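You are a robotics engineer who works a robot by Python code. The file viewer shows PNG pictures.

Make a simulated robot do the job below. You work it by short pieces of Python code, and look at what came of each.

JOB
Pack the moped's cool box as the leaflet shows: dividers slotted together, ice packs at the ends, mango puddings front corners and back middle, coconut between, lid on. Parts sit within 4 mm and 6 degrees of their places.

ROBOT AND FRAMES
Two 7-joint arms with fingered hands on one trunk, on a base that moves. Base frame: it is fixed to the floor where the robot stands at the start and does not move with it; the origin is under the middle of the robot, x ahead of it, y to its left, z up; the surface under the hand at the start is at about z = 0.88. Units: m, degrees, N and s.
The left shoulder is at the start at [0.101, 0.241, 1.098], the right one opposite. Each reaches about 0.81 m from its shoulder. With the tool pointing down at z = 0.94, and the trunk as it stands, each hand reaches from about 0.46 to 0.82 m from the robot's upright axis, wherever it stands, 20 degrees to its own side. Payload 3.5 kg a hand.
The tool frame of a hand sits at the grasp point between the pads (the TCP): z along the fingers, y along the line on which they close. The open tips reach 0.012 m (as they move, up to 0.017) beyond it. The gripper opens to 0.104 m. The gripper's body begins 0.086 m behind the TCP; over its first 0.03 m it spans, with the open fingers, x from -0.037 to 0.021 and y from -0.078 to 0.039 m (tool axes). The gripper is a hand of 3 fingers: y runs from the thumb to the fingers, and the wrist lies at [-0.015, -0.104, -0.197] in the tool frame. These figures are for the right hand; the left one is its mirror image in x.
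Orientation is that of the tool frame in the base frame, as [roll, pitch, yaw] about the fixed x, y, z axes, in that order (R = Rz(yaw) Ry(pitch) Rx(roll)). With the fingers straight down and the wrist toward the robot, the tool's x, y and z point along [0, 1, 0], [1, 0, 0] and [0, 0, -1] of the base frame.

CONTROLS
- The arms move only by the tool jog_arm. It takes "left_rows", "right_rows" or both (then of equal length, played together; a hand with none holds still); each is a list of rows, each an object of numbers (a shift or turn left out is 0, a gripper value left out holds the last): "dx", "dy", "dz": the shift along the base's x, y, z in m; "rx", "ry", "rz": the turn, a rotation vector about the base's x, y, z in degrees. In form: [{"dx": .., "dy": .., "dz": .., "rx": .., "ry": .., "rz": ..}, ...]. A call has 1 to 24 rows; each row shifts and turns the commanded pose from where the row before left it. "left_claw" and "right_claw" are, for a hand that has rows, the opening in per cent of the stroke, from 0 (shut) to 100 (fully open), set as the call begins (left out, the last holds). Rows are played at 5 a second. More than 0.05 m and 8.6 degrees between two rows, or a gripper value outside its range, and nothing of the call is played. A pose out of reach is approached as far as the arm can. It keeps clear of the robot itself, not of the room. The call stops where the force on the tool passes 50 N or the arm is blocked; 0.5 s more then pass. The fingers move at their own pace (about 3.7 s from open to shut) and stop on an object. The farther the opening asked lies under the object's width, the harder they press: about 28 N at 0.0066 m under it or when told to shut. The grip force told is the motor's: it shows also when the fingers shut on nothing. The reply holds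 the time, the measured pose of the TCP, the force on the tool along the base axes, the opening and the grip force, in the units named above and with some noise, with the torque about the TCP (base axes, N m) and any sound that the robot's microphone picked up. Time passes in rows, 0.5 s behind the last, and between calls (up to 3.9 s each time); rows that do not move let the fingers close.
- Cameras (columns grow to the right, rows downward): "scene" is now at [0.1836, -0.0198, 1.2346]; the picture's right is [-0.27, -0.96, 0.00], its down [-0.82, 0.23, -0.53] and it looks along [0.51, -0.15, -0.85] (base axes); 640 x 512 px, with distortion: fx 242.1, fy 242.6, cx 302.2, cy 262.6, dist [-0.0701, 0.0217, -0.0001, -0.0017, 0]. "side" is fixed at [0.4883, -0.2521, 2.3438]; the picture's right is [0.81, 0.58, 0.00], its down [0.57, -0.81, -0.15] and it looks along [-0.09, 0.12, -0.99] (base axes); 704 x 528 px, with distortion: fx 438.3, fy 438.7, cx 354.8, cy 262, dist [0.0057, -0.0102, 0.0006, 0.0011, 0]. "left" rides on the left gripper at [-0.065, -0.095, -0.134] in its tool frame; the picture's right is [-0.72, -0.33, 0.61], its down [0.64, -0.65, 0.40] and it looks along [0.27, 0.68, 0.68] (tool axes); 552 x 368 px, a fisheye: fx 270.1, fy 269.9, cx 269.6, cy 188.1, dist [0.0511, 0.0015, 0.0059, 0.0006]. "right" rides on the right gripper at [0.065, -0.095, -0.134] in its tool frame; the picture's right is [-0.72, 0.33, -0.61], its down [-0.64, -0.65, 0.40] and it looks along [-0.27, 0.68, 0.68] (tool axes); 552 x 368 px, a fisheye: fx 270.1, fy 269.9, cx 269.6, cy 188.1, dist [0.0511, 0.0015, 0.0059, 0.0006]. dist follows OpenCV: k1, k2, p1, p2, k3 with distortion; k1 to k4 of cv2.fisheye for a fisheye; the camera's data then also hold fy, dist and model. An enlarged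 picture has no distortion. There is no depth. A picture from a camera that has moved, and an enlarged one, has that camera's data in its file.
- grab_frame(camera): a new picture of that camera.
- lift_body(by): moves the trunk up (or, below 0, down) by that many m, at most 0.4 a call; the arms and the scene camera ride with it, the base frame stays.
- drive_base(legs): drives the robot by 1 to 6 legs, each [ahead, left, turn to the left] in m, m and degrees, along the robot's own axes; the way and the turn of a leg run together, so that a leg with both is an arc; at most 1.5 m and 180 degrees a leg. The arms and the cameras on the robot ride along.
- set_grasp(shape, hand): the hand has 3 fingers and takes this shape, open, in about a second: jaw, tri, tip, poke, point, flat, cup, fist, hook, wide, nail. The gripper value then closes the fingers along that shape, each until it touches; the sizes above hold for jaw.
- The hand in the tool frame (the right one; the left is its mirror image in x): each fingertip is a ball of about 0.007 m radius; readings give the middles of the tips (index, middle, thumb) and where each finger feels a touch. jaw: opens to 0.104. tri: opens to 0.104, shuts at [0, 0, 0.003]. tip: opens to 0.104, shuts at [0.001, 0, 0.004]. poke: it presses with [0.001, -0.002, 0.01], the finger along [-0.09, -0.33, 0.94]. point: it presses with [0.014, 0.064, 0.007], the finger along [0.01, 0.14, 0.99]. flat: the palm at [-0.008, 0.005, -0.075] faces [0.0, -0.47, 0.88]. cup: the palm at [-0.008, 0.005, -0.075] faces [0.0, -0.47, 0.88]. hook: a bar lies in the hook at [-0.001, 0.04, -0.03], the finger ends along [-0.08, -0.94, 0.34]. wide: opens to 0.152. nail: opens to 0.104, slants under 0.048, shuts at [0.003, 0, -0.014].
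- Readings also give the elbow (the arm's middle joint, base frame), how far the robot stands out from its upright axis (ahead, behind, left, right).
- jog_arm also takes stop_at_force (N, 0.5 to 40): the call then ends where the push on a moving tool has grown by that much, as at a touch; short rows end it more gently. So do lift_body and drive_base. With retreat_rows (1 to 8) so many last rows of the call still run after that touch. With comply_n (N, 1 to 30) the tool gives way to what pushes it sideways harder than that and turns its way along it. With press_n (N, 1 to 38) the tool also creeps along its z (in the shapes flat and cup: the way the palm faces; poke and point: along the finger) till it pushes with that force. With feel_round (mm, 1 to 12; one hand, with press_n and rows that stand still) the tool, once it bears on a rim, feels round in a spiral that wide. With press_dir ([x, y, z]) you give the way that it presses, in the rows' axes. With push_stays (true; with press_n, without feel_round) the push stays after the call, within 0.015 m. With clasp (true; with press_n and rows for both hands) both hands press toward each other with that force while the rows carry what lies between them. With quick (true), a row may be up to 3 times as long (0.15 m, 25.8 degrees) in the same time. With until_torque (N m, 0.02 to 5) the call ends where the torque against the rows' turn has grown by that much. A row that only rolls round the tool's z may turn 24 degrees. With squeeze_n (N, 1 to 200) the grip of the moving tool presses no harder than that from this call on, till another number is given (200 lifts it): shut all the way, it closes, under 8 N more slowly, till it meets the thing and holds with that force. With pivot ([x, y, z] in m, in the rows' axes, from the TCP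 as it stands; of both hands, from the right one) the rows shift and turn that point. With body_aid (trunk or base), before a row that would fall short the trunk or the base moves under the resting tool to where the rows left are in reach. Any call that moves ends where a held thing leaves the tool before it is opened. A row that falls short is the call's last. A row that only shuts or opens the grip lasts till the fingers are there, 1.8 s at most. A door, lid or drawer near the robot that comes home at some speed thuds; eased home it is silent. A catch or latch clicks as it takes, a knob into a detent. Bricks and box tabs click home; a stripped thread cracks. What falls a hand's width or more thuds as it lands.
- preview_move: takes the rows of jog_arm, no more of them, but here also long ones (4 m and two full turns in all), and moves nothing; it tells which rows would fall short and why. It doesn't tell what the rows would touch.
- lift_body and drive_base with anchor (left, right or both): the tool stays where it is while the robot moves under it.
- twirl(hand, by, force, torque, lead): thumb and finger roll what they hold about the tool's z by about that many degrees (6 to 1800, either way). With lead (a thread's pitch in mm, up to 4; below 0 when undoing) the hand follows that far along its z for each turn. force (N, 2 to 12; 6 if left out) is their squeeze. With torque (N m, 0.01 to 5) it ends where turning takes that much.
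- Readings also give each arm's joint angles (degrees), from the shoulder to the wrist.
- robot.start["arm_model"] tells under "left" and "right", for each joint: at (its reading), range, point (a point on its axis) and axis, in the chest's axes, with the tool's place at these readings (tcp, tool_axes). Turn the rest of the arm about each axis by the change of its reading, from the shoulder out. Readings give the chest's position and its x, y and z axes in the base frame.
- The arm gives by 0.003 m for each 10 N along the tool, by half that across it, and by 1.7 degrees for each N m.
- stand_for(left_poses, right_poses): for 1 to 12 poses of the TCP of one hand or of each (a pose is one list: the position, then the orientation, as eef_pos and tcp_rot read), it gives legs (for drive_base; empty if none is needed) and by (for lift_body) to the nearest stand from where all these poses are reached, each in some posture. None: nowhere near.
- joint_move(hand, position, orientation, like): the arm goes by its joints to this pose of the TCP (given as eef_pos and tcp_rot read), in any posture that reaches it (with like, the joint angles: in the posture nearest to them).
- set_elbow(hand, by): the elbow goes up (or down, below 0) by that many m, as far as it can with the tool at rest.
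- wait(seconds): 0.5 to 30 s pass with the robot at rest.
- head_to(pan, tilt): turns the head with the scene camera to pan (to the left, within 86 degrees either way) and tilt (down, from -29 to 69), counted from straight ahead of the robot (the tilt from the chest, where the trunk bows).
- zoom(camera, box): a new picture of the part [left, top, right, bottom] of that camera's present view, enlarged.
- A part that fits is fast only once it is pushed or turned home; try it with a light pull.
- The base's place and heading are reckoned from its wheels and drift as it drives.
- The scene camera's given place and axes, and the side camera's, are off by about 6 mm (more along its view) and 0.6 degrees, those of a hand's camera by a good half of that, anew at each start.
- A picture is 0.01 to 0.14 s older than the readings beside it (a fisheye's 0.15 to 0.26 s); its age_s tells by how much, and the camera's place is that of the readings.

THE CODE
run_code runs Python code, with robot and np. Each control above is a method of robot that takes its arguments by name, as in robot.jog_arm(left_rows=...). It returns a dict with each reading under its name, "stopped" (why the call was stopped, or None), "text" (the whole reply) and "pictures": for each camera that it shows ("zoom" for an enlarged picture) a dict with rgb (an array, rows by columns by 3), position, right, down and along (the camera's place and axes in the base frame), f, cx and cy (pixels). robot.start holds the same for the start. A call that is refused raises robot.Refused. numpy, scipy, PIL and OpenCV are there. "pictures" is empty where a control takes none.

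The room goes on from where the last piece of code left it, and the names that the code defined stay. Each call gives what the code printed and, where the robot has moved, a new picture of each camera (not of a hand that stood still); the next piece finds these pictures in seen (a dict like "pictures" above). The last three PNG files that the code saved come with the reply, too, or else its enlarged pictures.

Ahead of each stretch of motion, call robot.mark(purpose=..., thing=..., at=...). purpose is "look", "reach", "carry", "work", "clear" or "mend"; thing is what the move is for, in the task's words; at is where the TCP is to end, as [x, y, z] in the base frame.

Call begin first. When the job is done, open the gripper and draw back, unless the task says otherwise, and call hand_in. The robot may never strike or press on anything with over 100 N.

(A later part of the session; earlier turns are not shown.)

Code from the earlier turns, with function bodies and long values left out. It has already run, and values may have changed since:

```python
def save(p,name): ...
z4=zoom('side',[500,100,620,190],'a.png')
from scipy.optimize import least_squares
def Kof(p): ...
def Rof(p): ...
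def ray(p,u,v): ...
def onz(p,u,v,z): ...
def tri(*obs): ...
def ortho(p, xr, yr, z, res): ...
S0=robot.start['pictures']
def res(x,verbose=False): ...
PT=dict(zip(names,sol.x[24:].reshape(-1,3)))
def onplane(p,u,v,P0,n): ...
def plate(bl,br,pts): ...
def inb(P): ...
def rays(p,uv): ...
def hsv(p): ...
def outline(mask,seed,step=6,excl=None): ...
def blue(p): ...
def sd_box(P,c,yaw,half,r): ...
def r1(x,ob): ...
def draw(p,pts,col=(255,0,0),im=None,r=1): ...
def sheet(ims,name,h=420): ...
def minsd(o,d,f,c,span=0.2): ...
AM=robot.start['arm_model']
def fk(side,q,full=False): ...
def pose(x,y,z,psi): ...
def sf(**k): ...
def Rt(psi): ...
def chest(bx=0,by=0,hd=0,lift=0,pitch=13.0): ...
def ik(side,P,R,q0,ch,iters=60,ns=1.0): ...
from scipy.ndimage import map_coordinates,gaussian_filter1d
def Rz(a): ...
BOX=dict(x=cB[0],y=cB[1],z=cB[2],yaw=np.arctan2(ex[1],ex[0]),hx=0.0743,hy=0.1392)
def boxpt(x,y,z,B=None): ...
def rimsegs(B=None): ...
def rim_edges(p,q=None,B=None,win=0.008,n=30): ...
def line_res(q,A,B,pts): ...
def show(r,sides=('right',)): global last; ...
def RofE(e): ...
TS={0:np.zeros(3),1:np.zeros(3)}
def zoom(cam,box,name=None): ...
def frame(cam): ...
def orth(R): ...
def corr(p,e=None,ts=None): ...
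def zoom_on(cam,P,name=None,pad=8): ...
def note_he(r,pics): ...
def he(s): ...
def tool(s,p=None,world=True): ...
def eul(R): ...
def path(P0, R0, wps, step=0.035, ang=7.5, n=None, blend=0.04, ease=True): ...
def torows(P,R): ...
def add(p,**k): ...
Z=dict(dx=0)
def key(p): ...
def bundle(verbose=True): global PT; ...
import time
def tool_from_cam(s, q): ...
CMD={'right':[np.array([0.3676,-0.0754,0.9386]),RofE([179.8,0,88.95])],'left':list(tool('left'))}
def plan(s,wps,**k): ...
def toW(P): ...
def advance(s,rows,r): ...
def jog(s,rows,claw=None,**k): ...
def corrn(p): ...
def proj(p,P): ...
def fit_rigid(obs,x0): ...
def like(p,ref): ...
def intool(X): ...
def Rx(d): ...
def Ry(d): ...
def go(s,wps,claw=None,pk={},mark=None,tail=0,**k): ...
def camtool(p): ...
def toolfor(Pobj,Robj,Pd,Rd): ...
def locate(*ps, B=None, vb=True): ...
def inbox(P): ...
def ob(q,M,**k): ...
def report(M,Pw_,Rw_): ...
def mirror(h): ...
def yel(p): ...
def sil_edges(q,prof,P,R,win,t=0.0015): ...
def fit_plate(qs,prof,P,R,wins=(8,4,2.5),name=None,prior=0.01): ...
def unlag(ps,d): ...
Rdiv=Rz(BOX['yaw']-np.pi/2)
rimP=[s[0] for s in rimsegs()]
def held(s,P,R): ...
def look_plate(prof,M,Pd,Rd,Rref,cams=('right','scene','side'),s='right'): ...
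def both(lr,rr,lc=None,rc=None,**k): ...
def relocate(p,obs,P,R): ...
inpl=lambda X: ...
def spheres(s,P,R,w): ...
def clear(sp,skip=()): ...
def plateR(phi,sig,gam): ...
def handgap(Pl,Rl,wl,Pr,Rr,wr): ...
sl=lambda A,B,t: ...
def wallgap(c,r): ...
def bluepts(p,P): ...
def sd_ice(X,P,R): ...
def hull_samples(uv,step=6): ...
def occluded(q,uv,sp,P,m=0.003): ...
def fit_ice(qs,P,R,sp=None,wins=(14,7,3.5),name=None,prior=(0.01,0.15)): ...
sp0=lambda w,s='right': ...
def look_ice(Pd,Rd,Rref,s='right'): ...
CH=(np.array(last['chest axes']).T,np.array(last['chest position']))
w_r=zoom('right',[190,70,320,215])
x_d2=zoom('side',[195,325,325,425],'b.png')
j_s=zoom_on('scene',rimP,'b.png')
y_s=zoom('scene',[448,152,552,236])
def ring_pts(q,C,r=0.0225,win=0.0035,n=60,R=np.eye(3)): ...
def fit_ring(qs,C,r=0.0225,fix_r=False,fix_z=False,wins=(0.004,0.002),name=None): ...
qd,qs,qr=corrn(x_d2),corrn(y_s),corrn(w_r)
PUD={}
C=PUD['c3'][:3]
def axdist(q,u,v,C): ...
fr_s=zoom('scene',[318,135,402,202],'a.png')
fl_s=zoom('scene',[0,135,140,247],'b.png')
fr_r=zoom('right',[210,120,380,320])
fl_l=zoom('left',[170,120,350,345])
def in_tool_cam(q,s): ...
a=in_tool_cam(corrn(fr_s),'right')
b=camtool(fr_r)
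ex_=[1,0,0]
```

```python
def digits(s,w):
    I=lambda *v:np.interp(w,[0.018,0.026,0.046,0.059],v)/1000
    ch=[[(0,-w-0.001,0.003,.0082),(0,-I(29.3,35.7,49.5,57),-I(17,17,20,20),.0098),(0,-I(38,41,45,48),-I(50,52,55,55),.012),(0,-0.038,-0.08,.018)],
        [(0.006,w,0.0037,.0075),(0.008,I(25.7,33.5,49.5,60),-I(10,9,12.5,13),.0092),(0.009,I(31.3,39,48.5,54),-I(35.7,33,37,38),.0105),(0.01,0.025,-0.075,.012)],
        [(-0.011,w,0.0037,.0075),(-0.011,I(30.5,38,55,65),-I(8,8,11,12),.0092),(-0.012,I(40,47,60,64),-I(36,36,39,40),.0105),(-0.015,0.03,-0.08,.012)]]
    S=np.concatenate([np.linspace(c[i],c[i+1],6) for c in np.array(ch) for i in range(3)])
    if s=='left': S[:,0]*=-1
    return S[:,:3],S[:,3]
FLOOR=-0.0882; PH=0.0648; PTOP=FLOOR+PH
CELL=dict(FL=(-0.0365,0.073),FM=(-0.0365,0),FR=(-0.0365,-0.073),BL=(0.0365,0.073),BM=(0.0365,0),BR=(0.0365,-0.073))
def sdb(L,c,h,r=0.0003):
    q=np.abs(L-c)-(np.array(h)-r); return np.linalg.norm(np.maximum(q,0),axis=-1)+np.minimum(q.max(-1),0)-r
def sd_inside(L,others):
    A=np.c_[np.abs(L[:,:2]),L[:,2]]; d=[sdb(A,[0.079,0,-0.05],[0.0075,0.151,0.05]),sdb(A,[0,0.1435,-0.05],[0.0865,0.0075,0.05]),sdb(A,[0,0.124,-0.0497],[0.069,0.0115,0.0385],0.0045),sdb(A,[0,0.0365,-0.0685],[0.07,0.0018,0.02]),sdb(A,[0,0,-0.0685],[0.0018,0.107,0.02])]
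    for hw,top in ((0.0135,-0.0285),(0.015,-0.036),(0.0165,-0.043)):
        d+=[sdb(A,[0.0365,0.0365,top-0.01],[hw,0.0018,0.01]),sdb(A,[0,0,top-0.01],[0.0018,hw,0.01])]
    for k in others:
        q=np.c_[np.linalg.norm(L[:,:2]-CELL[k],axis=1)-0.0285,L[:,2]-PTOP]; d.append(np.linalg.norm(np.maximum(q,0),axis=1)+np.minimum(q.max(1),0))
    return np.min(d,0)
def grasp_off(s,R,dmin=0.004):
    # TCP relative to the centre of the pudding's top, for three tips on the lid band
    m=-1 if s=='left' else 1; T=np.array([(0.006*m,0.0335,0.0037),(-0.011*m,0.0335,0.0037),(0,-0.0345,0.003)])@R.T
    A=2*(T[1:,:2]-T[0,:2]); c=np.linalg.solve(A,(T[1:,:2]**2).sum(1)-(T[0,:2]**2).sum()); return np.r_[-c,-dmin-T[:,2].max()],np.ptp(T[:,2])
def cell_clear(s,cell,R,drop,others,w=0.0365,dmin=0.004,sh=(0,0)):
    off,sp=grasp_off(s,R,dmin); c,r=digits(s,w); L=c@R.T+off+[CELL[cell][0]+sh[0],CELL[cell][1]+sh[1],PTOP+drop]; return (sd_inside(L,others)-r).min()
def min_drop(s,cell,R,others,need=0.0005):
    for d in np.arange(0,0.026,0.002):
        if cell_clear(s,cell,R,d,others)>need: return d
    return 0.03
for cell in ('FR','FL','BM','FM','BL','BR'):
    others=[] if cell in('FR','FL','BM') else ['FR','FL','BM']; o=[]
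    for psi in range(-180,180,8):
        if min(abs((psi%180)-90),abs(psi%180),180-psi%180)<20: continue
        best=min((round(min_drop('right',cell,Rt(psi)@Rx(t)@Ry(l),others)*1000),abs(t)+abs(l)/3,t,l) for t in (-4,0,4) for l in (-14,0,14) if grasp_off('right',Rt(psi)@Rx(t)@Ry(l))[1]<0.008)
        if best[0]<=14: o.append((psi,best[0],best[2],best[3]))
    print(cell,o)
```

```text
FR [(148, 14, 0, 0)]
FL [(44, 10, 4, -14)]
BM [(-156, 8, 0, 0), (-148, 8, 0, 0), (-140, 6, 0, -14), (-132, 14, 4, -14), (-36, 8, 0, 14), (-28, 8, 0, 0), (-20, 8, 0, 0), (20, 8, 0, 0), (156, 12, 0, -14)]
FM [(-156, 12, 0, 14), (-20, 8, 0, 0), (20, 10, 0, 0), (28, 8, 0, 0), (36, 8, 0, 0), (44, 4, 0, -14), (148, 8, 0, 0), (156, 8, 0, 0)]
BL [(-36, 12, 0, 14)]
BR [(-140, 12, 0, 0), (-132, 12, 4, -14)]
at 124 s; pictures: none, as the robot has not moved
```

```python
def grasp_off(s,R,dmin=0.004,full=False):
    m=-1 if s=='left' else 1; rad=lambda d:np.interp(d,[0,0.013,0.018,0.065],[0.0282,0.0282,0.0262,0.0235])+0.0058
    def T(w): return np.array([(0.006*m,w,0.0037),(-0.011*m,w,0.0037),(0,-w-0.001,0.003)])@R.T
    x=np.array([0,0,0.0335])
    for _ in range(4):
        def f(x):
            t=T(x[2]); d=dmin+t[:,2].max()-t[:,2]; return np.linalg.norm(t[:,:2]+x[:2],axis=1)-rad(d)
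        f0=f(x); J=np.stack([(f(x+e*1e-5)-f0)/1e-5 for e in np.eye(3)],1); x=x-np.linalg.lstsq(np.r_[J,0.03*np.eye(3)[:2]],np.r_[f0,0.03*x[:2]],rcond=None)[0]
    t=T(x[2]); d=dmin+t[:,2].max()-t[:,2]
    return np.r_[x[:2],-dmin-t[:,2].max()],d,x[2]
def min_drop(s,cell,R,others,need=-0.0005,sh=0.001):
    off,d,w=grasp_off(s,R); c,r=digits(s,w+0.0022); L=c@R.T+off+[CELL[cell][0]-sh*np.sign(CELL[cell][0]),CELL[cell][1]-sh*np.sign(CELL[cell][1]),PTOP]; k=L[:,2]<0.015; L=L[k]; r=r[k]; best=30
    for dr in range(20,-1,-2):
        if (sd_inside(L+[0,0,dr/1000],others)-r).min()<need: break
        best=dr
    return best
for cell,ps in (('FR',(125,135,145,155)),('FL',(25,35,45,55)),('FM',(25,35,45)),('BM',(-45,-35,-25,20,30)),('BL',(-55,-45,-35,-25)),('BR',(-155,-145,-135,-125))):
    others=[] if cell in('FR','FL','BM') else ['FR','FL','BM']; o=[]
    for psi in ps:
        for t in (-16,-12,-8,-4,0,4,8,12,16):
            for l in (-20,-10,0,10,20):
                R=Rt(psi)@Rx(t)@Ry(l); o.append((min_drop('right',cell,R,others),psi,t,l,tuple(int(v) for v in grasp_off('right',R)[1]*1000)))
    o.sort(key=lambda a:a[0]+0.1*abs(a[2])+0.03*abs(a[3])); print(cell,o[:6],'| upright',[a for a in o if a[2]==0 and a[3]==0][:1])
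```

```text
FR [(0, 135, 4, 20, (7, 13, 4)), (2, 135, 0, 20, (4, 9, 5)), (6, 145, 0, 10, (4, 6, 4)), (6, 135, 12, 20, (16, 22, 3)), (8, 145, 0, 0, (4, 4, 4)), (8, 145, 0, 20, (4, 9, 5))] | upright [(8, 145, 0, 0, (4, 4, 4))]
FL [(0, 45, 4, -10, (10, 7, 4)), (2, 45, 0, -10, (6, 4, 5)), (6, 45, 4, -20, (11, 5, 4)), (8, 35, 0, 0, (4, 4, 4)), (8, 45, 4, 0, (9, 9, 4)), (8, 45, 0, -20, (9, 4, 7))] | upright [(8, 35, 0, 0, (4, 4, 4))]
FM [(4, 45, -4, -10, (6, 4, 9)), (4, 45, -8, -20, (9, 3, 16)), (4, 45, -12, -20, (9, 4, 20)), (6, 35, 0, -10, (6, 4, 5)), (6, 45, 0, -10, (6, 4, 5)), (6, 45, -4, -20, (9, 4, 11))] | upright [(8, 25, 0, 0, (4, 4, 4))]
BM [(6, -35, 0, 10, (4, 6, 4)), (6, -25, 0, 10, (4, 6, 4)), (6, -35, 0, 20, (4, 9, 5)), (6, -35, -4, 10, (4, 6, 9)), (6, -35, -4, 20, (4, 9, 10)), (6, -35, -8, 10, (4, 6, 13))] | upright [(8, -35, 0, 0, (4, 4, 4))]
BL [(2, -45, 0, 20, (4, 9, 5)), (2, -45, 4, 20, (7, 13, 4)), (6, -35, 0, 10, (4, 6, 4)), (8, -35, 0, 0, (4, 4, 4)), (8, -35, 0, 20, (4, 9, 5)), (10, -25, 0, 0, (4, 4, 4))] | upright [(8, -35, 0, 0, (4, 4, 4))]
BR [(0, -135, 4, -10, (10, 7, 4)), (2, -135, 0, -10, (6, 4, 5)), (6, -135, 4, -20, (11, 5, 4)), (8, -145, 0, 0, (4, 4, 4)), (8, -135, 4, 0, (9, 9, 4)), (8, -135, 0, -20, (9, 4, 7))] | upright [(8, -145, 0, 0, (4, 4, 4))]
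at 124 s; pictures: none, as the robot has not moved
```

```python
def chest(bx=0,by=0,hd=0,lift=0):
    R=Rz(np.radians(hd)); pit=np.interp(lift,[-0.2,0,0.119,0.242],[23.7,13.0,6.6,0]); x=np.interp(lift,[-0.2,0,0.119,0.242],[0.14,0.0809,0.0425,0.003])
    return R@Ry(pit),np.array([bx,by,1.1031+lift])+R@[x,0,0]
GR=dict(FR=(135,2,18),BR=(-135,2,-12),BM=(-137,-3,-12),BM2=(-35,0,12),BL=(-45,2,17),FM=(43,-3,-12),FL=(45,2,-12))
def Rgr_(k,dpsi=0): p,t,l=GR[k]; return Rt(p+dpsi)@Rx(t)@Ry(l)
def ikw(s,P,R,q0,ch,iters=40):
    q,m,e,pts=ik(s,P,R,q0,ch,iters=12,ns=0); q[6]=(q[6]+180)%360-180
    return ik(s,P,R,q,ch,iters=iters)
qR=[100,60,-100,90,-80,70,0]
t0=time.time()
for stand in [(-0.153,0,0,0.119),(-0.08,0,0,0.2),(-0.03,0,0,0.28),(0,0,0,0.36),(-0.05,-0.08,0,0.3),(-0.02,-0.08,0,0.38),(-0.02,0.04,0,0.3)]:
    o={}
    for k in GR:
        c=CELL[k[:2]]; q0=list(qR); q0[6]={'FR':140,'BR':70,'BM':70}.get(k,-20); a=[ikw('right',boxpt(*c,z),Rgr_(k),q0,chest(*stand)) for z in (-0.025,0.075)]
        o[k]=[(round(x[1]) if x[2]<0.001 else 'far',int(np.argmin(np.diff(AM['right']['range'])[:,0]/2-np.abs(x[0]-np.mean(AM['right']['range'],1))))+1) for x in a]
    print(stand,o)
print(time.time()-t0)
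```

```text
(-0.153, 0, 0, 0.119) {'FR': [(41, 7), (31, 7)], 'BR': [(9, 6), (1, 6)], 'BM': [(16, 6), (8, 6)], 'BM2': [(16, 6), (11, 6)], 'BL': [(16, 6), (11, 6)], 'FM': [(19, 6), (16, 6)], 'FL': [(22, 6), (20, 6)]}
(-0.08, 0, 0, 0.2) {'FR': [(50, 7), (38, 7)], 'BR': [(24, 6), (18, 6)], 'BM': [(28, 6), (23, 6)], 'BM2': [(20, 6), (15, 6)], 'BL': [(20, 6), (16, 6)], 'FM': [(19, 4), (11, 4)], 'FL': [(21, 6), (14, 4)]}
(-0.03, 0, 0, 0.28) {'FR': [(61, 7), (49, 7)], 'BR': [(32, 6), (27, 6)], 'BM': [(35, 6), (31, 6)], 'BM2': [(23, 6), (18, 6)], 'BL': [(22, 6), (19, 6)], 'FM': [(14, 5), (10, 4)], 'FL': [(22, 6), (12, 4)]}
(0, 0, 0, 0.36) {'FR': [(67, 4), (55, 4)], 'BR': [(35, 4), (35, 6)], 'BM': [(39, 6), (38, 6)], 'BM2': [(28, 6), (21, 6)], 'BL': [(26, 6), (22, 6)], 'FM': [(8, 5), (12, 5)], 'FL': [(15, 5), (16, 4)]}
(-0.05, -0.08, 0, 0.3) {'FR': [(49, 7), (34, 7)], 'BR': [(38, 6), (34, 6)], 'BM': [(40, 6), (38, 6)], 'BM2': [(23, 6), (20, 6)], 'BL': [(22, 6), (20, 6)], 'FM': [(21, 6), (16, 6)], 'FL': [(22, 6), (21, 6)]}
(-0.02, -0.08, 0, 0.38) {'FR': [(62, 7), (46, 7)], 'BR': [(41, 4), (41, 6)], 'BM': [(44, 6), (44, 6)], 'BM2': [(27, 6), (22, 6)], 'BL': [(25, 6), (22, 6)], 'FM': [(16, 5), (17, 6)], 'FL': [(22, 3), (19, 6)]}
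(-0.02, 0.04, 0, 0.3) {'FR': [(62, 6), (58, 6)], 'BR': [(27, 6), (25, 6)], 'BM': [(32, 6), (29, 6)], 'BM2': [(25, 6), (19, 6)], 'BL': [(24, 6), (19, 6)], 'FM': [(8, 5), (11, 4)], 'FL': [(16, 5), (11, 4)]}
1.0810980796813965
at 124 s; pictures: none, as the robot has not moved
```

```python
def hand(s,P,R,w):
    c,r=digits(s,w); c2,r2=spheres(s,P,R,w); return np.r_[c@R.T+P,c2[15:]],np.r_[r,r2[15:]]
def out_clear(sp,puds):
    c,r=sp; d={'box':sd_box(c,np.array([BOX['x'],BOX['y'],0.932]),BOX['yaw'],[0.0865,0.151,0.051],0.002)-r,'wall':c[:,1]+0.785-r}
    for k in puds:
        q=np.c_[np.linalg.norm(c[:,:2]-PUD[k][:2],axis=1)-0.0285,c[:,2]-0.947]; d[k]=np.linalg.norm(np.maximum(q,0),axis=1)+np.minimum(q.max(1),0)-r
    k=min(d,key=lambda k:d[k].min()); return round(float(d[k].min())*1000),k
for dp in range(-15,110,15):
    R=Rgr_('FR',dp); P=PUD['m1'][:3]+grasp_off('right',R)[0]; a=[ikw('right',P+[0,0,z],R,[100,70,-100,90,-80,70,120],CH) for z in (0,0.12)]
    print(135+dp-360,out_clear(hand('right',P,R,0.043),['c1','c2','c3']),[(np.round(x[0]),round(x[1])) for x in a])
```

```text
-240 (-3, 'c1') [(array([ 80.,  78., -89.,  48., -42.,  76., 115.]), 39), (array([107.,  80., -96.,  52., -53.,  89., 128.]), 26)]
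-225 (2, 'c1') [(array([ 85.,  65., -99.,  26., -38.,  91.,  97.]), 24), (array([ 108.,   70., -104.,   34.,  -48.,  101.,  109.]), 14)]
-210 (13, 'c1') [(array([  86.,   60., -102.,   20.,  -40.,  100.,   84.]), 15), (array([ 104.,   61., -100.,   20.,  -51.,  112.,   93.]), 3)]
-195 (18, 'box') [(array([  87.,   57., -102.,   20.,  -46.,  105.,   74.]), 10), (array([104.,  58., -98.,  21., -57., 118.,  82.]), -3)]
-180 (11, 'box') [(array([  88.,   53., -101.,   16.,  -54.,  111.,   61.]), 4), (array([104.,  56., -99.,  22., -62., 122.,  69.]), -7)]
-165 (7, 'box') [(array([  87.,   43., -104.,    2.,  -62.,  118.,   41.]), -3), (array([ 102.,   43., -103.,    1.,  -73.,  129.,   42.]), -14)]
-150 (8, 'box') [(array([  88.,   42., -107.,    6.,  -67.,  118.,   30.]), -3), (array([ 102.,   41., -106.,    4.,  -78.,  130.,   29.]), -15)]
-135 (14, 'box') [(array([  89.,   42., -110.,   13.,  -73.,  116.,   20.]), -1), (array([ 104.,   43., -110.,   15.,  -81.,  129.,   20.]), -14)]
-120 (24, 'box') [(array([  91.,   41., -118.,   18.,  -74.,  113.,    9.]), 2), (array([ 110.,   46., -125.,   29.,  -74.,  124.,   13.]), -9)]
at 124 s; pictures: none, as the robot has not moved
```

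```python
far_d=zoom('side',[505,70,635,195],'a.png'); far_s=zoom('scene',[0,130,110,225],'b.png'); zoom('scene',[0,290,300,512],'c.png')
qd,qs=corr(far_d),corrn(far_s)
for n,P in (('m2',[0.686,0.53,0.9468]),('m3',[0.794,0.681,0.9468])):
    PUD[n]=fit_ring([qd],onz(corr(z4),*{'m2':(254,383),'m3':(557,281)}[n],0.9468),fix_r=True,fix_z=True)
q=corr(z4); print('press base',[onz(q,u,v,0.882) for u,v in [(342,216),(424,240),(474,199)]],'knob',[onz(q,503,90,z) for z in (0.99,1.01,1.03)])
q=corr(S0['side']); print('table',[onz(q,u,v,0.882) for u,v in [(476,31),(191,413),(630,128)]],'leaflet',onz(q,569,180,1.1))
def ps(P,R): return [float(v) for v in (*P,*eul(R))]
for psl,psr in ((90,90),(70,90),(110,90)):
    RLm=Rt(psl)@Rx(2)@Ry(-18); RRm=Rt(psr)@Rx(-3)@Ry(-12)
    print(psl,sf(left_poses=[ps(PUD['m3'][:3],RLm),ps(PUD['m3'][:3]+[0,0,0.06],RLm)],right_poses=[ps(PUD['m2'][:3],RRm),ps(PUD['m2'][:3]+[0,0,0.06],RRm)]))
    print('  left only',sf(left_poses=[ps(PUD['m3'][:3],RLm),ps(PUD['m3'][:3]+[0,0,0.06],RLm)]))
```

```text
ring [0.6849 0.5315 0.9468 0.0225] [('side', 60)] med 0.20
ring [0.7929 0.6838 0.9468 0.0225] [('side', 60)] med 0.19
press base [array([0.682 , 0.6867, 0.882 ]), array([0.7299, 0.7022, 0.882 ]), array([0.7407, 0.7417, 0.882 ])] knob [array([0.7016, 0.7325, 0.99  ]), array([0.6985, 0.7179, 1.01  ]), array([0.6953, 0.7033, 1.03  ])]
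table [array([0.225 , 0.8596, 0.882 ]), array([ 0.2157, -0.7886,  0.882 ]), array([0.8681, 0.8602, 0.882 ])] leaflet [0.7481 0.4514 1.1   ]
90 legs: [[0.3, 0.525, 0.0]]
by: 0.0
  left only legs: [[0.225, 0.525, 0.0], [0.0, 0.0, -30.0]]
by: 0.0
70 legs: [[0.45, 0.975, 0.0], [0.0, 0.0, -30.0]]
by: 0.0
  left only legs: [[0.225, 0.525, 0.0], [0.0, 0.0, -60.0]]
by: 0.0
110 legs: [[0.3, 0.525, 0.0]]
by: 0.0
  left only legs: [[0.3, 0.45, 0.0]]
by: 0.0
at 124 s; pictures: scene, side, a.png, b.png, c.png
```

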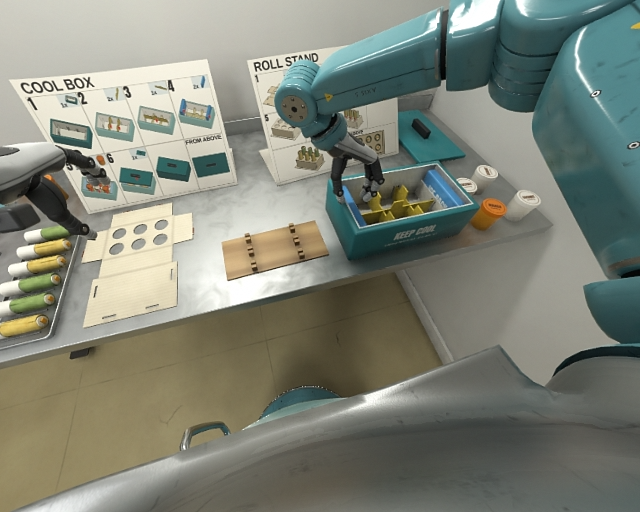

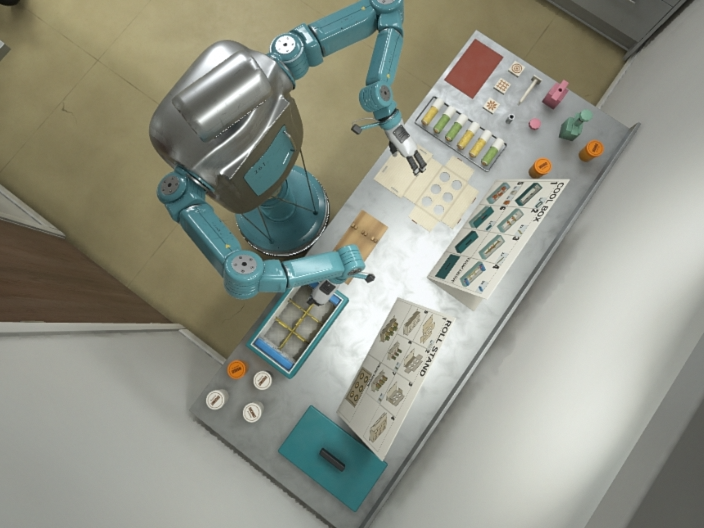

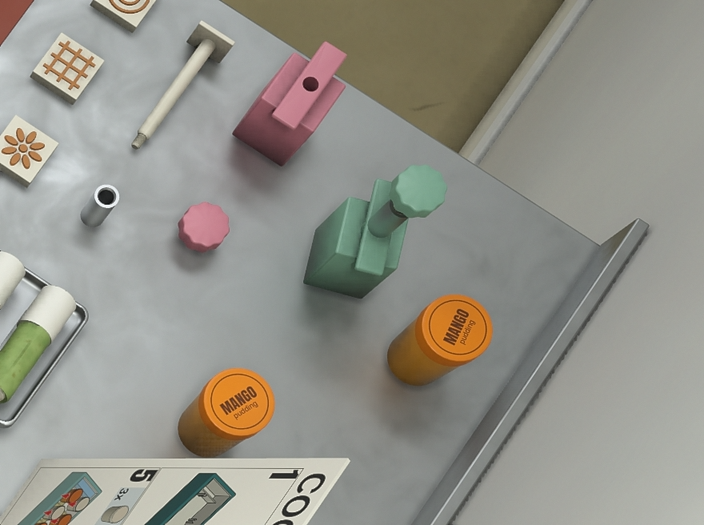

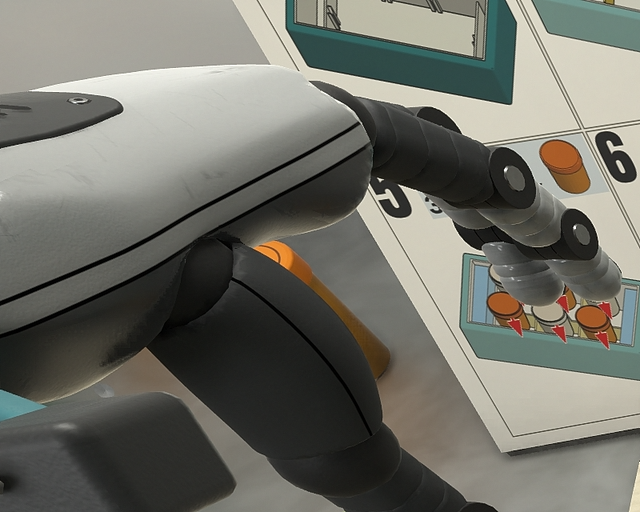

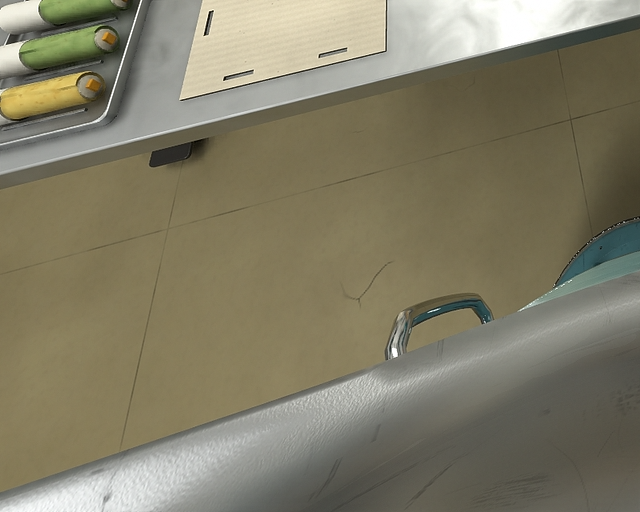

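```python
bd=zoom('side',[170,80,380,280],'a.png'); fs=zoom('scene',[0,290,300,512]); q=corrn(fs)
print('foot',onz(q,150,166,0.0),onz(q,191,157,0.0))
s0=corr(S0['scene'])
for u,v in [(100,512),(200,476),(260,455),(300,437),(360,418),(440,395),(500,374)]: print('start silhouette at table height',onz(s0,u,v,0.87))
print(last['stands out'],last['robot x, y, heading'])
for stand in [(0.02,0.47,0,0),(0.03,0.50,0,0),(0.03,0.55,0,0),(0.03,0.52,-8,0),(0.03,0.58,-8,0),(0.08,0.52,0,0.119)]:
    o=[]
    for psl in (105,120,135):
        R=Rt(psl)@Rx(2)@Ry(-18); a=[ik('left',PUD['m3'][:3]+d,R,[95,20,-85,60,50,-70,90],chest(*stand)) for d in ([0,0,0],[0,0,0.04])]; o.append((psl,[(round(x[1]),round(x[0][3]),round(x[2]*1000)) for x in a]))
    for psr in (90,105,120):
        R=Rt(psr)@Rx(-3)@Ry(-12); a=[ik('right',PUD['m2'][:3]+d,R,[100,10,-95,60,-100,60,-130],chest(*stand)) for d in ([0,0,0],[0,0,0.04])]; o.append(('R',psr,[(round(x[1]),round(x[0][3]),round(x[2]*1000)) for x in a]))
    print(stand,o)
```

```text
foot [0.5585 1.1669 0.    ] [0.5535 1.0679 0.    ]
start silhouette at table height [0.1589 0.2265 0.87  ]
start silhouette at table height [0.16   0.1178 0.87  ]
start silhouette at table height [0.1616 0.0457 0.87  ]
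start silhouette at table height [ 0.1665 -0.0059  0.87  ]
start silhouette at table height [ 0.1648 -0.0854  0.87  ]
start silhouette at table height [ 0.1578 -0.1996  0.87  ]
start silhouette at table height [ 0.1551 -0.2974  0.87  ]
[0.611, 0.24, 0.568, 0.389] [-0.1535, -0.0019, -0.1]
(0.02, 0.47, 0, 0) [(105, [(42, 44, 0), (39, 41, 0)]), (120, [(45, 49, 0), (44, 47, 0)]), (135, [(42, 48, 0), (41, 46, 0)]), ('R', 90, [(8, 45, 0), (7, 42, 0)]), ('R', 105, [(16, 56, 0), (15, 54, 0)]), ('R', 120, [(22, 62, 0), (21, 60, 0)])]
(0.03, 0.5, 0, 0) [(105, [(46, 50, 0), (45, 48, 0)]), (120, [(45, 54, 0), (44, 52, 0)]), (135, [(40, 52, 0), (39, 50, 0)]), ('R', 90, [(17, 59, 0), (16, 57, 0)]), ('R', 105, [(24, 68, 0), (23, 66, 0)]), ('R', 120, [(29, 72, 0), (28, 70, 0)])]
(0.03, 0.55, 0, 0) [(105, [(40, 48, 0), (39, 46, 0)]), (120, [(38, 51, 0), (37, 48, 0)]), (135, [(33, 47, 0), (32, 44, 0)]), ('R', 90, [(27, 71, 0), (26, 69, 0)]), ('R', 105, [(33, 77, 0), (32, 75, 0)]), ('R', 120, [(33, 80, 0), (30, 78, 0)])]
(0.03, 0.52, -8, 0) [(105, [(52, 66, 0), (50, 64, 0)]), (120, [(47, 69, 0), (44, 67, 0)]), (135, [(40, 67, 0), (38, 66, 0)]), ('R', 90, [(5, 45, 0), (4, 42, 0)]), ('R', 105, [(13, 56, 0), (12, 53, 0)]), ('R', 120, [(18, 60, 0), (17, 58, 0)])]
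(0.03, 0.58, -8, 0) [(105, [(51, 64, 0), (49, 62, 0)]), (120, [(45, 65, 0), (43, 64, 0)]), (135, [(39, 62, 0), (37, 60, 0)]), ('R', 90, [(18, 61, 0), (18, 59, 0)]), ('R', 105, [(24, 68, 0), (24, 66, 0)]), ('R', 120, [(25, 70, 0), (21, 69, 0)])]
(0.08, 0.52, 0, 0.119) [(105, [(45, 53, 0), (46, 56, 0)]), (120, [(43, 56, 0), (45, 59, 0)]), (135, [(39, 54, 0), (40, 57, 0)]), ('R', 90, [(21, 66, 0), (22, 68, 0)]), ('R', 105, [(27, 74, 0), (28, 76, 0)]), ('R', 120, [(32, 77, 0), (33, 79, 0)])]
at 124 s; pictures: a.png
```

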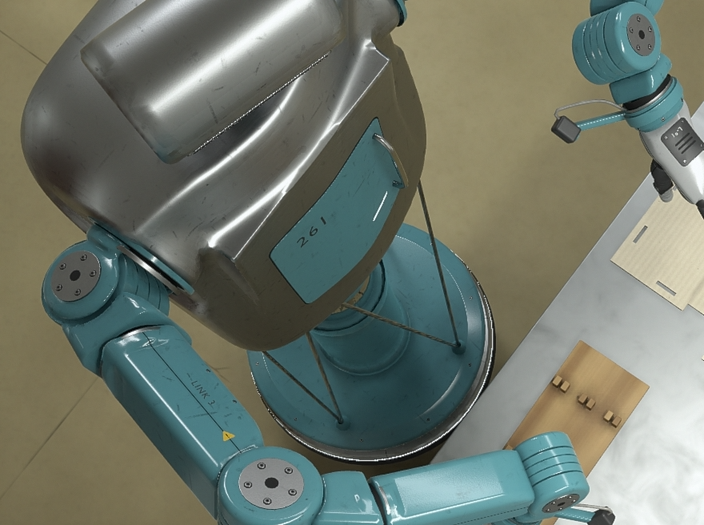

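```python
qb=corr(bd)
for a_,b_ in [((402,314),(394,147)),((479,299),(404,179)),((402,314),(404,179)),((479,299),(394,147))]: print(tri((q,*a_),(qb,*b_)))
for z in (0.75,0.8,0.85,0.9): print(z,[np.round(onz(qb,u,v,z),3) for u,v in [(418,178),(375,262),(310,333),(262,350)]])
for u,v in [(0,492),(300,395),(520,312),(640,255)]: print('silhouette now at table height',onz(q,u,v,0.85))
for stand in [(0.03,0.55,-4,0.119),(0.04,0.55,-4,0.119),(0.04,0.53,0,0.119),(0.03,0.58,-8,0.119)]:
    o=[]
    for psl in (105,120):
        R=Rt(psl)@Rx(2)@Ry(-18); a=[ik('left',PUD['m3'][:3]+d,R,[95,20,-85,60,50,-70,90],chest(*stand)) for d in ([0,0,0],[0,0,0.04])]; o.append((psl,[(round(x[1]),round(x[0][3]),round(x[2]*1000)) for x in a]))
    for psr in (105,120):
        R=Rt(psr)@Rx(-3)@Ry(-12); a=[ik('right',PUD['m2'][:3]+d,R,[100,10,-95,60,-100,60,-130],chest(*stand)) for d in ([0,0,0],[0,0,0.04])]; o.append(('R',psr,[(round(x[1]),round(x[0][3]),round(x[2]*1000)) for x in a]))
    for psr in (45,60,75):
        R=Rt(psr)@Ry(12); a=[ik('right',PUD['m2'][:3]+d,R,[100,10,-95,60,-100,60,-130],chest(*stand)) for d in ([0,0,0],[0,0,0.04])]; o.append(('R2',psr,[(round(x[1]),round(x[0][3]),round(x[2]*1000)) for x in a]))
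    print(stand,o)
```

```text
(array([0.0007, 0.0889, 1.095 ]), [0.0007, 0.0007])
(array([0.0002, 0.0849, 1.0047]), [0.0035, 0.0035])
(array([0.0081, 0.0925, 1.0468]), [0.0152, 0.0152])
(array([-0.0026,  0.0763,  1.0819]), [0.0164, 0.0164])
0.75 [array([-0.078,  0.167,  0.75 ]), array([-0.052,  0.029,  0.75 ]), array([-0.065, -0.109,  0.75 ]), array([-0.106, -0.169,  0.75 ])]
0.8 [array([-0.06 ,  0.153,  0.8  ]), array([-0.036,  0.02 ,  0.8  ]), array([-0.048, -0.114,  0.8  ]), array([-0.087, -0.171,  0.8  ])]
0.85 [array([-0.042,  0.14 ,  0.85 ]), array([-0.019,  0.011,  0.85 ]), array([-0.03 , -0.118,  0.85 ]), array([-0.068, -0.174,  0.85 ])]
0.9 [array([-0.024,  0.127,  0.9  ]), array([-0.002,  0.002,  0.9  ]), array([-0.013, -0.123,  0.9  ]), array([-0.05 , -0.177,  0.9  ])]
silhouette now at table height [-0.0164  0.4743  0.85  ]
silhouette now at table height [-0.0186  0.2674  0.85  ]
silhouette now at table height [-0.0125  0.0931  0.85  ]
silhouette now at table height [-0.0002 -0.0151  0.85  ]
(0.03, 0.55, -4, 0.119) [(105, [(23, 25, 0), (29, 31, 0)]), (120, [(29, 31, 0), (34, 36, 0)]), ('R', 105, [(20, 52, 0), (21, 55, 0)]), ('R', 120, [(24, 56, 0), (24, 58, 0)]), ('R2', 45, [(10, 39, 0), (11, 42, 0)]), ('R2', 60, [(18, 51, 0), (19, 53, 0)]), ('R2', 75, [(24, 56, 0), (25, 58, 0)])]
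(0.04, 0.55, -4, 0.119) [(105, [(34, 36, 0), (38, 40, 0)]), (120, [(37, 40, 0), (39, 44, 0)]), ('R', 105, [(21, 57, 0), (22, 59, 0)]), ('R', 120, [(26, 61, 0), (27, 63, 0)]), ('R2', 45, [(12, 45, 0), (14, 48, 0)]), ('R2', 60, [(20, 56, 0), (21, 58, 0)]), ('R2', 75, [(26, 61, 0), (26, 63, 0)])]
(0.04, 0.53, 0, 0.119) [(105, [(9, 11, 1), (21, 23, 0)]), (120, [(23, 25, 0), (29, 31, 0)]), ('R', 105, [(25, 61, 0), (26, 63, 0)]), ('R', 120, [(29, 65, 0), (30, 67, 0)]), ('R2', 45, [(16, 49, 0), (17, 52, 0)]), ('R2', 60, [(23, 60, 0), (24, 62, 0)]), ('R2', 75, [(29, 65, 0), (30, 67, 0)])]
(0.03, 0.58, -8, 0.119) [(105, [(37, 39, 0), (41, 43, 0)]), (120, [(39, 42, 0), (41, 45, 0)]), ('R', 105, [(18, 49, 0), (19, 52, 0)]), ('R', 120, [(20, 52, 0), (18, 55, 0)]), ('R2', 45, [(8, 36, 0), (9, 39, 0)]), ('R2', 60, [(16, 48, 0), (17, 51, 0)]), ('R2', 75, [(22, 52, 0), (23, 55, 0)])]
at 124 s; pictures: none, as the robot has not moved
```

```python
P0,R0=CMD['right']; Rm2=Rt(110)@Rx(-3)@Ry(-12)
r=go('right',[(P0+[0,0.005,0.035],R0),([0.36,-0.12,1.07],Rz(np.radians(4))@Rm2)],claw=72,pk=dict(n=17,blend=0.04),mark=('clear','ice pack'))
z_d=zoom_on('side',rimP,'a.png'); locate(z_d); z_s=zoom_on('scene',rimP); locate(z_s)
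for y in (0.124,-0.124):
    P_,R_=fit_ice([corrn(z_d),corrn(z_s)],boxpt(0,y,-0.0497),Rdiv,None,wins=(7,3.5),prior=(0.003,0.003)); print(np.round(inbox(P_)*1000,1),eul(Rdiv.T@R_))
# the way and the turn of a leg run together
th=np.radians(-4); A=np.array([[np.sin(th),np.cos(th)-1],[1-np.cos(th),np.sin(th)]])/th; leg=np.linalg.solve(A,[0.186,0.55]); print(leg)
```

```text
t 127.4 stopped: None
  right [0.361, -0.1205, 1.0697] [176.8, 12.0, 113.6] F [-0.1, -0.5, -0.3] T [-0.02, 0.02, 0.01] w 0.0753 gf 0.0
   q [128.3, 33.6, -119.5, 116.7, -115.0, 57.2, -114.4] elbow [0.1405, -0.3908, 1.3462] tips [[0.0056, 0.0441, 0.0046], [-0.0112, 0.0441, 0.0043], [0.0, -0.0451, 0.0034]]
   right joints allow a turn about the tool's z of [320.0, -30.0]
   cmd [ 0.36 -0.12  1.07] [176.93  11.98 113.36] meas [ 0.3605 -0.1201  1.0698] [176.88  11.92 113.66] diff mm [ 0.5 -0.1 -0.2]
locate side [[(0, 30), (1, 30), (2, 30), (3, 30)]] [ 0.  -0.   0.  -0.   0.1  0.4] rms 0.05
locate scene [[(0, 30), (1, 30), (2, 30), (3, 30)]] [-0.2 -0.2  0.1 -0.  -0.2  0.4] rms 0.07
ice fit [('side', 69, 0.16), ('scene', 34, 0.11)]
[ -1.  124.3 -46.9] [-0.02 -0.01 -0.09]
ice fit [('side', 38, 0.22), ('scene', 44, 0.08)]
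[  -2. -122.  -48.] [-0.01 -0.02 -0.15]
[0.1667 0.5563]
at 127 s; pictures: scene, right, side, a.png
```

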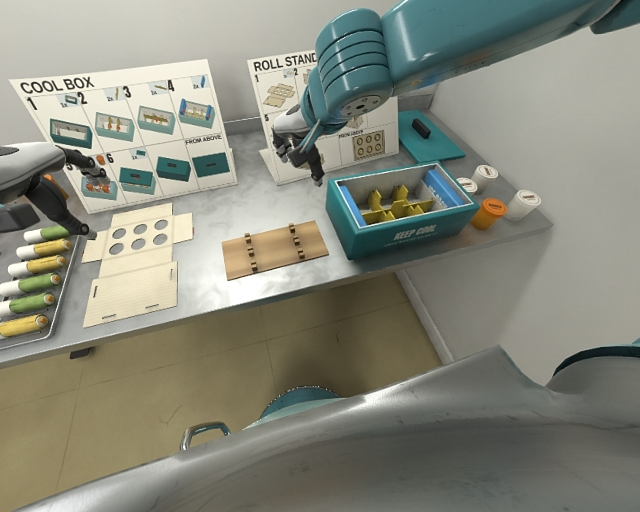

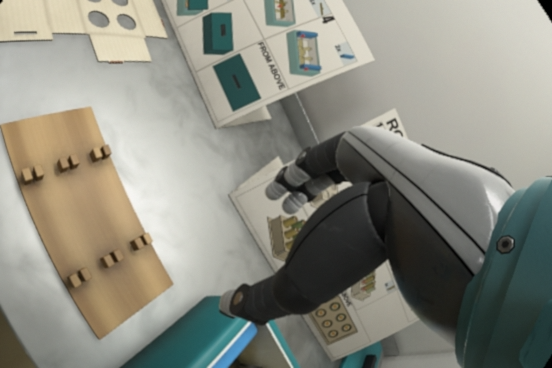

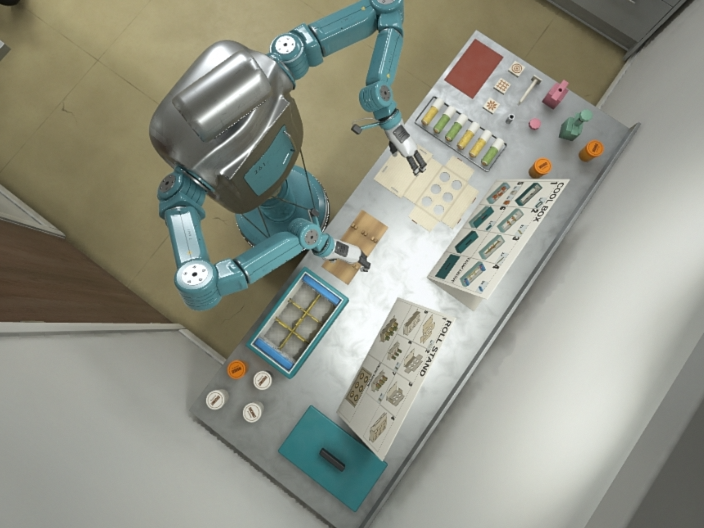

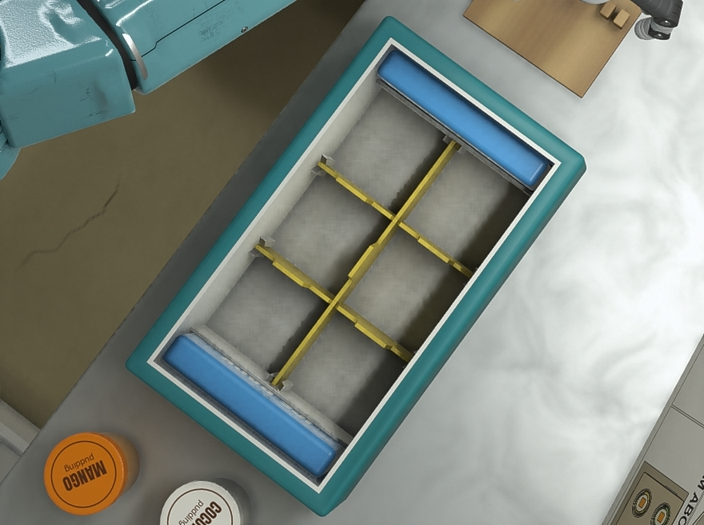

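```python
for y in (0.124,-0.124):
    P_,R_=fit_ice([corrn(z_d),corrn(z_s)],boxpt(0,y,-0.0497),Rdiv,None,wins=(7,3.5),prior=(0.005,0.05)); print('top ends',[np.round(inbox(R_@[0,e,0.0383]+P_)*1000,1) for e in (0.069,-0.069)],eul(Rdiv.T@R_))
def resync():
    for s in CMD:
        P,R=tool(s); CMD[s]=[(P+toW(last[s+'_eef_pos']))/2,R]
robot.mark(purpose='reach',thing='mango pudding',at=[float(v) for v in PUD['m2'][:3]])
r=show(robot.drive_base(legs=[[0.169,0.556,-4]]),('left','right')); print(r['robot x, y, heading'],r['chest position'],r['chest axes'])
STAND=2; TS[2]=TS[1].copy(); resync()
f2_s=zoom('scene',[100,60,330,240],'a.png'); f2_d=zoom('side',[330,20,620,240],'b.png')
```

```text
ice fit [('side', 69, 0.1), ('scene', 34, 0.18)]
top ends [array([ 68. , 124.1,  -8.9]), array([-70. , 124.5,  -8.4])] [-0.22 -0.02 -0.15]
ice fit [('side', 39, 0.22), ('scene', 44, 0.14)]
top ends [array([  67.7, -122. ,  -10.2]), array([ -70.3, -121.3,   -9.7])] [-0.24 -3.11 -0.25]
t 130.8 stopped: None
  left [0.5358, 0.7287, 1.1017] [165.0, -0.2, 75.6] F [-0.1, 0.5, -0.8] T [0.0, 0.01, 0.03] w 0.0795 gf 0.0
   q [102.9, 67.0, -86.7, 134.3, 52.4, -68.3, 64.8] elbow [0.2788, 1.0359, 1.2365] tips [[-0.0069, 0.0462, 0.0039], [0.0108, 0.046, 0.0043], [0.0001, -0.0465, 0.0032]]
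  right [0.5418, 0.3893, 1.0708] [176.9, 11.9, 109.3] F [-0.4, -0.6, 0.1] T [0.04, -0.01, -0.02] w 0.0753 gf 0.0
   q [128.2, 33.6, -119.5, 116.5, -114.9, 57.2, -114.4] elbow [0.3018, 0.1398, 1.3468] tips [[0.0056, 0.0441, 0.0046], [-0.0112, 0.0441, 0.0043], [0.0, -0.0451, 0.0034]]
[0.0378, 0.5476, -4.2] [0.0804, 0.5435, 1.2222] [[0.9907, -0.0742, -0.1144], [0.0747, 0.9972, 0.0004], [0.114, -0.009, 0.9934]]
at 131 s; pictures: scene, right, left, side, a.png, b.png
```

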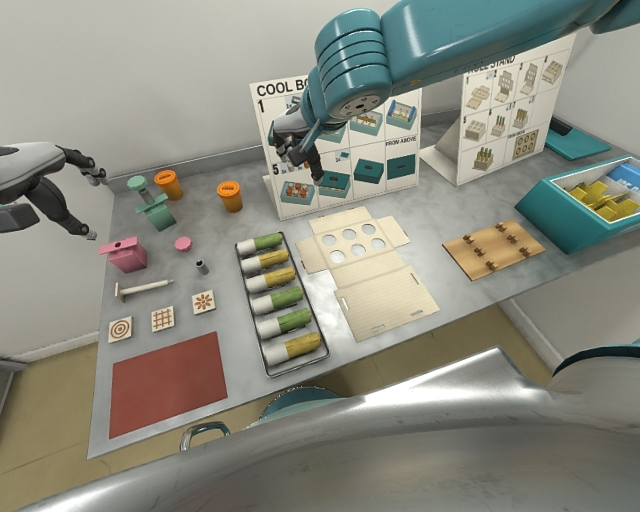

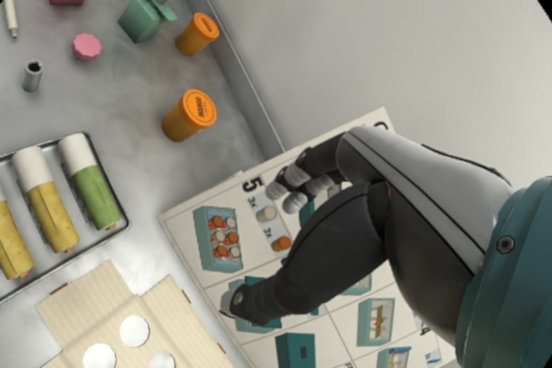

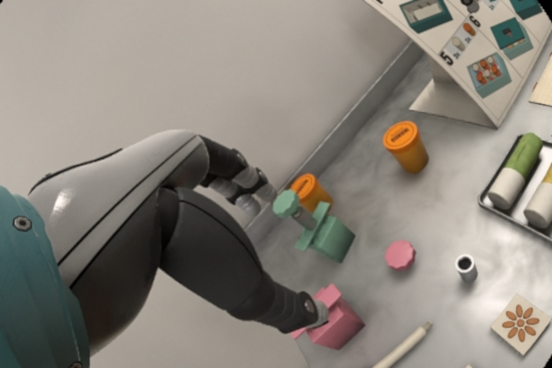

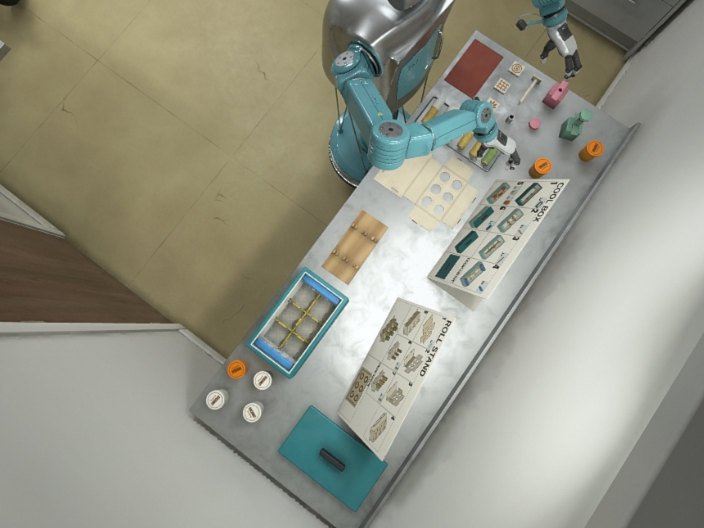

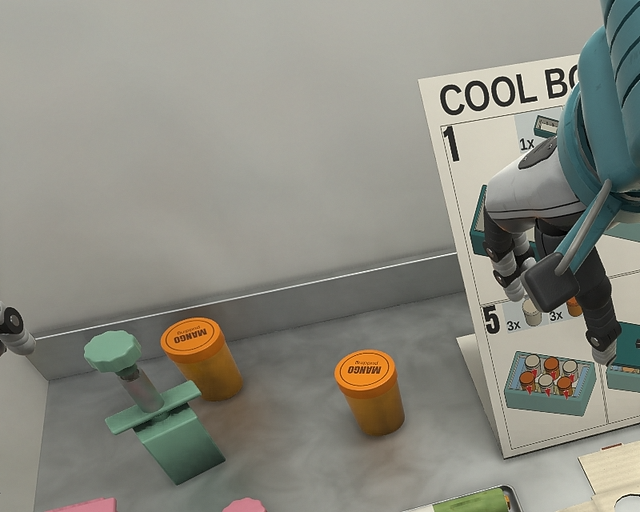

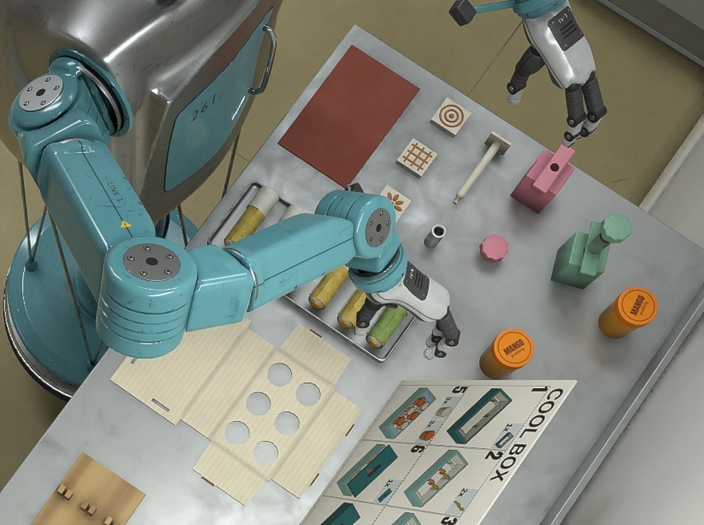

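```python
f2_p=zoom('scene',[120,150,255,235]); f2_c=zoom('scene',[290,195,450,345],'a.png')
q=corr(f2_p); M={}
for n,uv in (('m2',(365,371)),('m3',(190,336))): M[n]=fit_ring([q],onz(corr(f2_s),*uv,0.9468),fix_r=True,fix_z=True); print(n,M[n][:3]-PUD[n][:3])
qs,qd=corr(f2_s),corr(far_d)
print('coolBL',onz(qs,503,458,PT['coolBL'][2])-PT['coolBL'])
print('knob',tri((qs,111,349),(qd,420,190)),'wing',tri((qs,198,393),(qd,359,270)),tri((qs,188,380),(qd,381,275)),'base',tri((qs,177,484),(qd,303,282)),tri((qs,226,460),(qd,361,298)))
print('leaflet top',tri((qs,417,80),(qd,347,459)),'foot back',onz(qs,456,337,0.883),'splash',tri((qs,33,335),(qd,639,219)))
```

```text
ring [0.6899 0.5325 0.9468 0.0225] [('scene', 60)] med 0.18
m2 [ 0.005  0.001 -0.   ]
ring [0.7987 0.6847 0.9468 0.0225] [('scene', 60)] med 0.16
m3 [0.0057 0.001  0.    ]
coolBL [ 0.0039  0.0015 -0.    ]
knob (array([0.6983, 0.7167, 1.0149]), [0.0007, 0.0007]) wing (array([0.7044, 0.6786, 0.9505]), [0.0015, 0.0015]) (array([0.7206, 0.6841, 0.9535]), [0.0023, 0.0023]) base (array([0.6907, 0.7275, 0.8519]), [0.0184, 0.0184]) (array([0.7299, 0.7089, 0.8522]), [0.0114, 0.0114])
leaflet top (array([0.7381, 0.4287, 1.1456]), [0.0014, 0.0014]) foot back [0.7862 0.4276 0.883 ] splash (array([0.8638, 0.8401, 0.9441]), [0.006, 0.006])
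at 131 s; pictures: a.png
```

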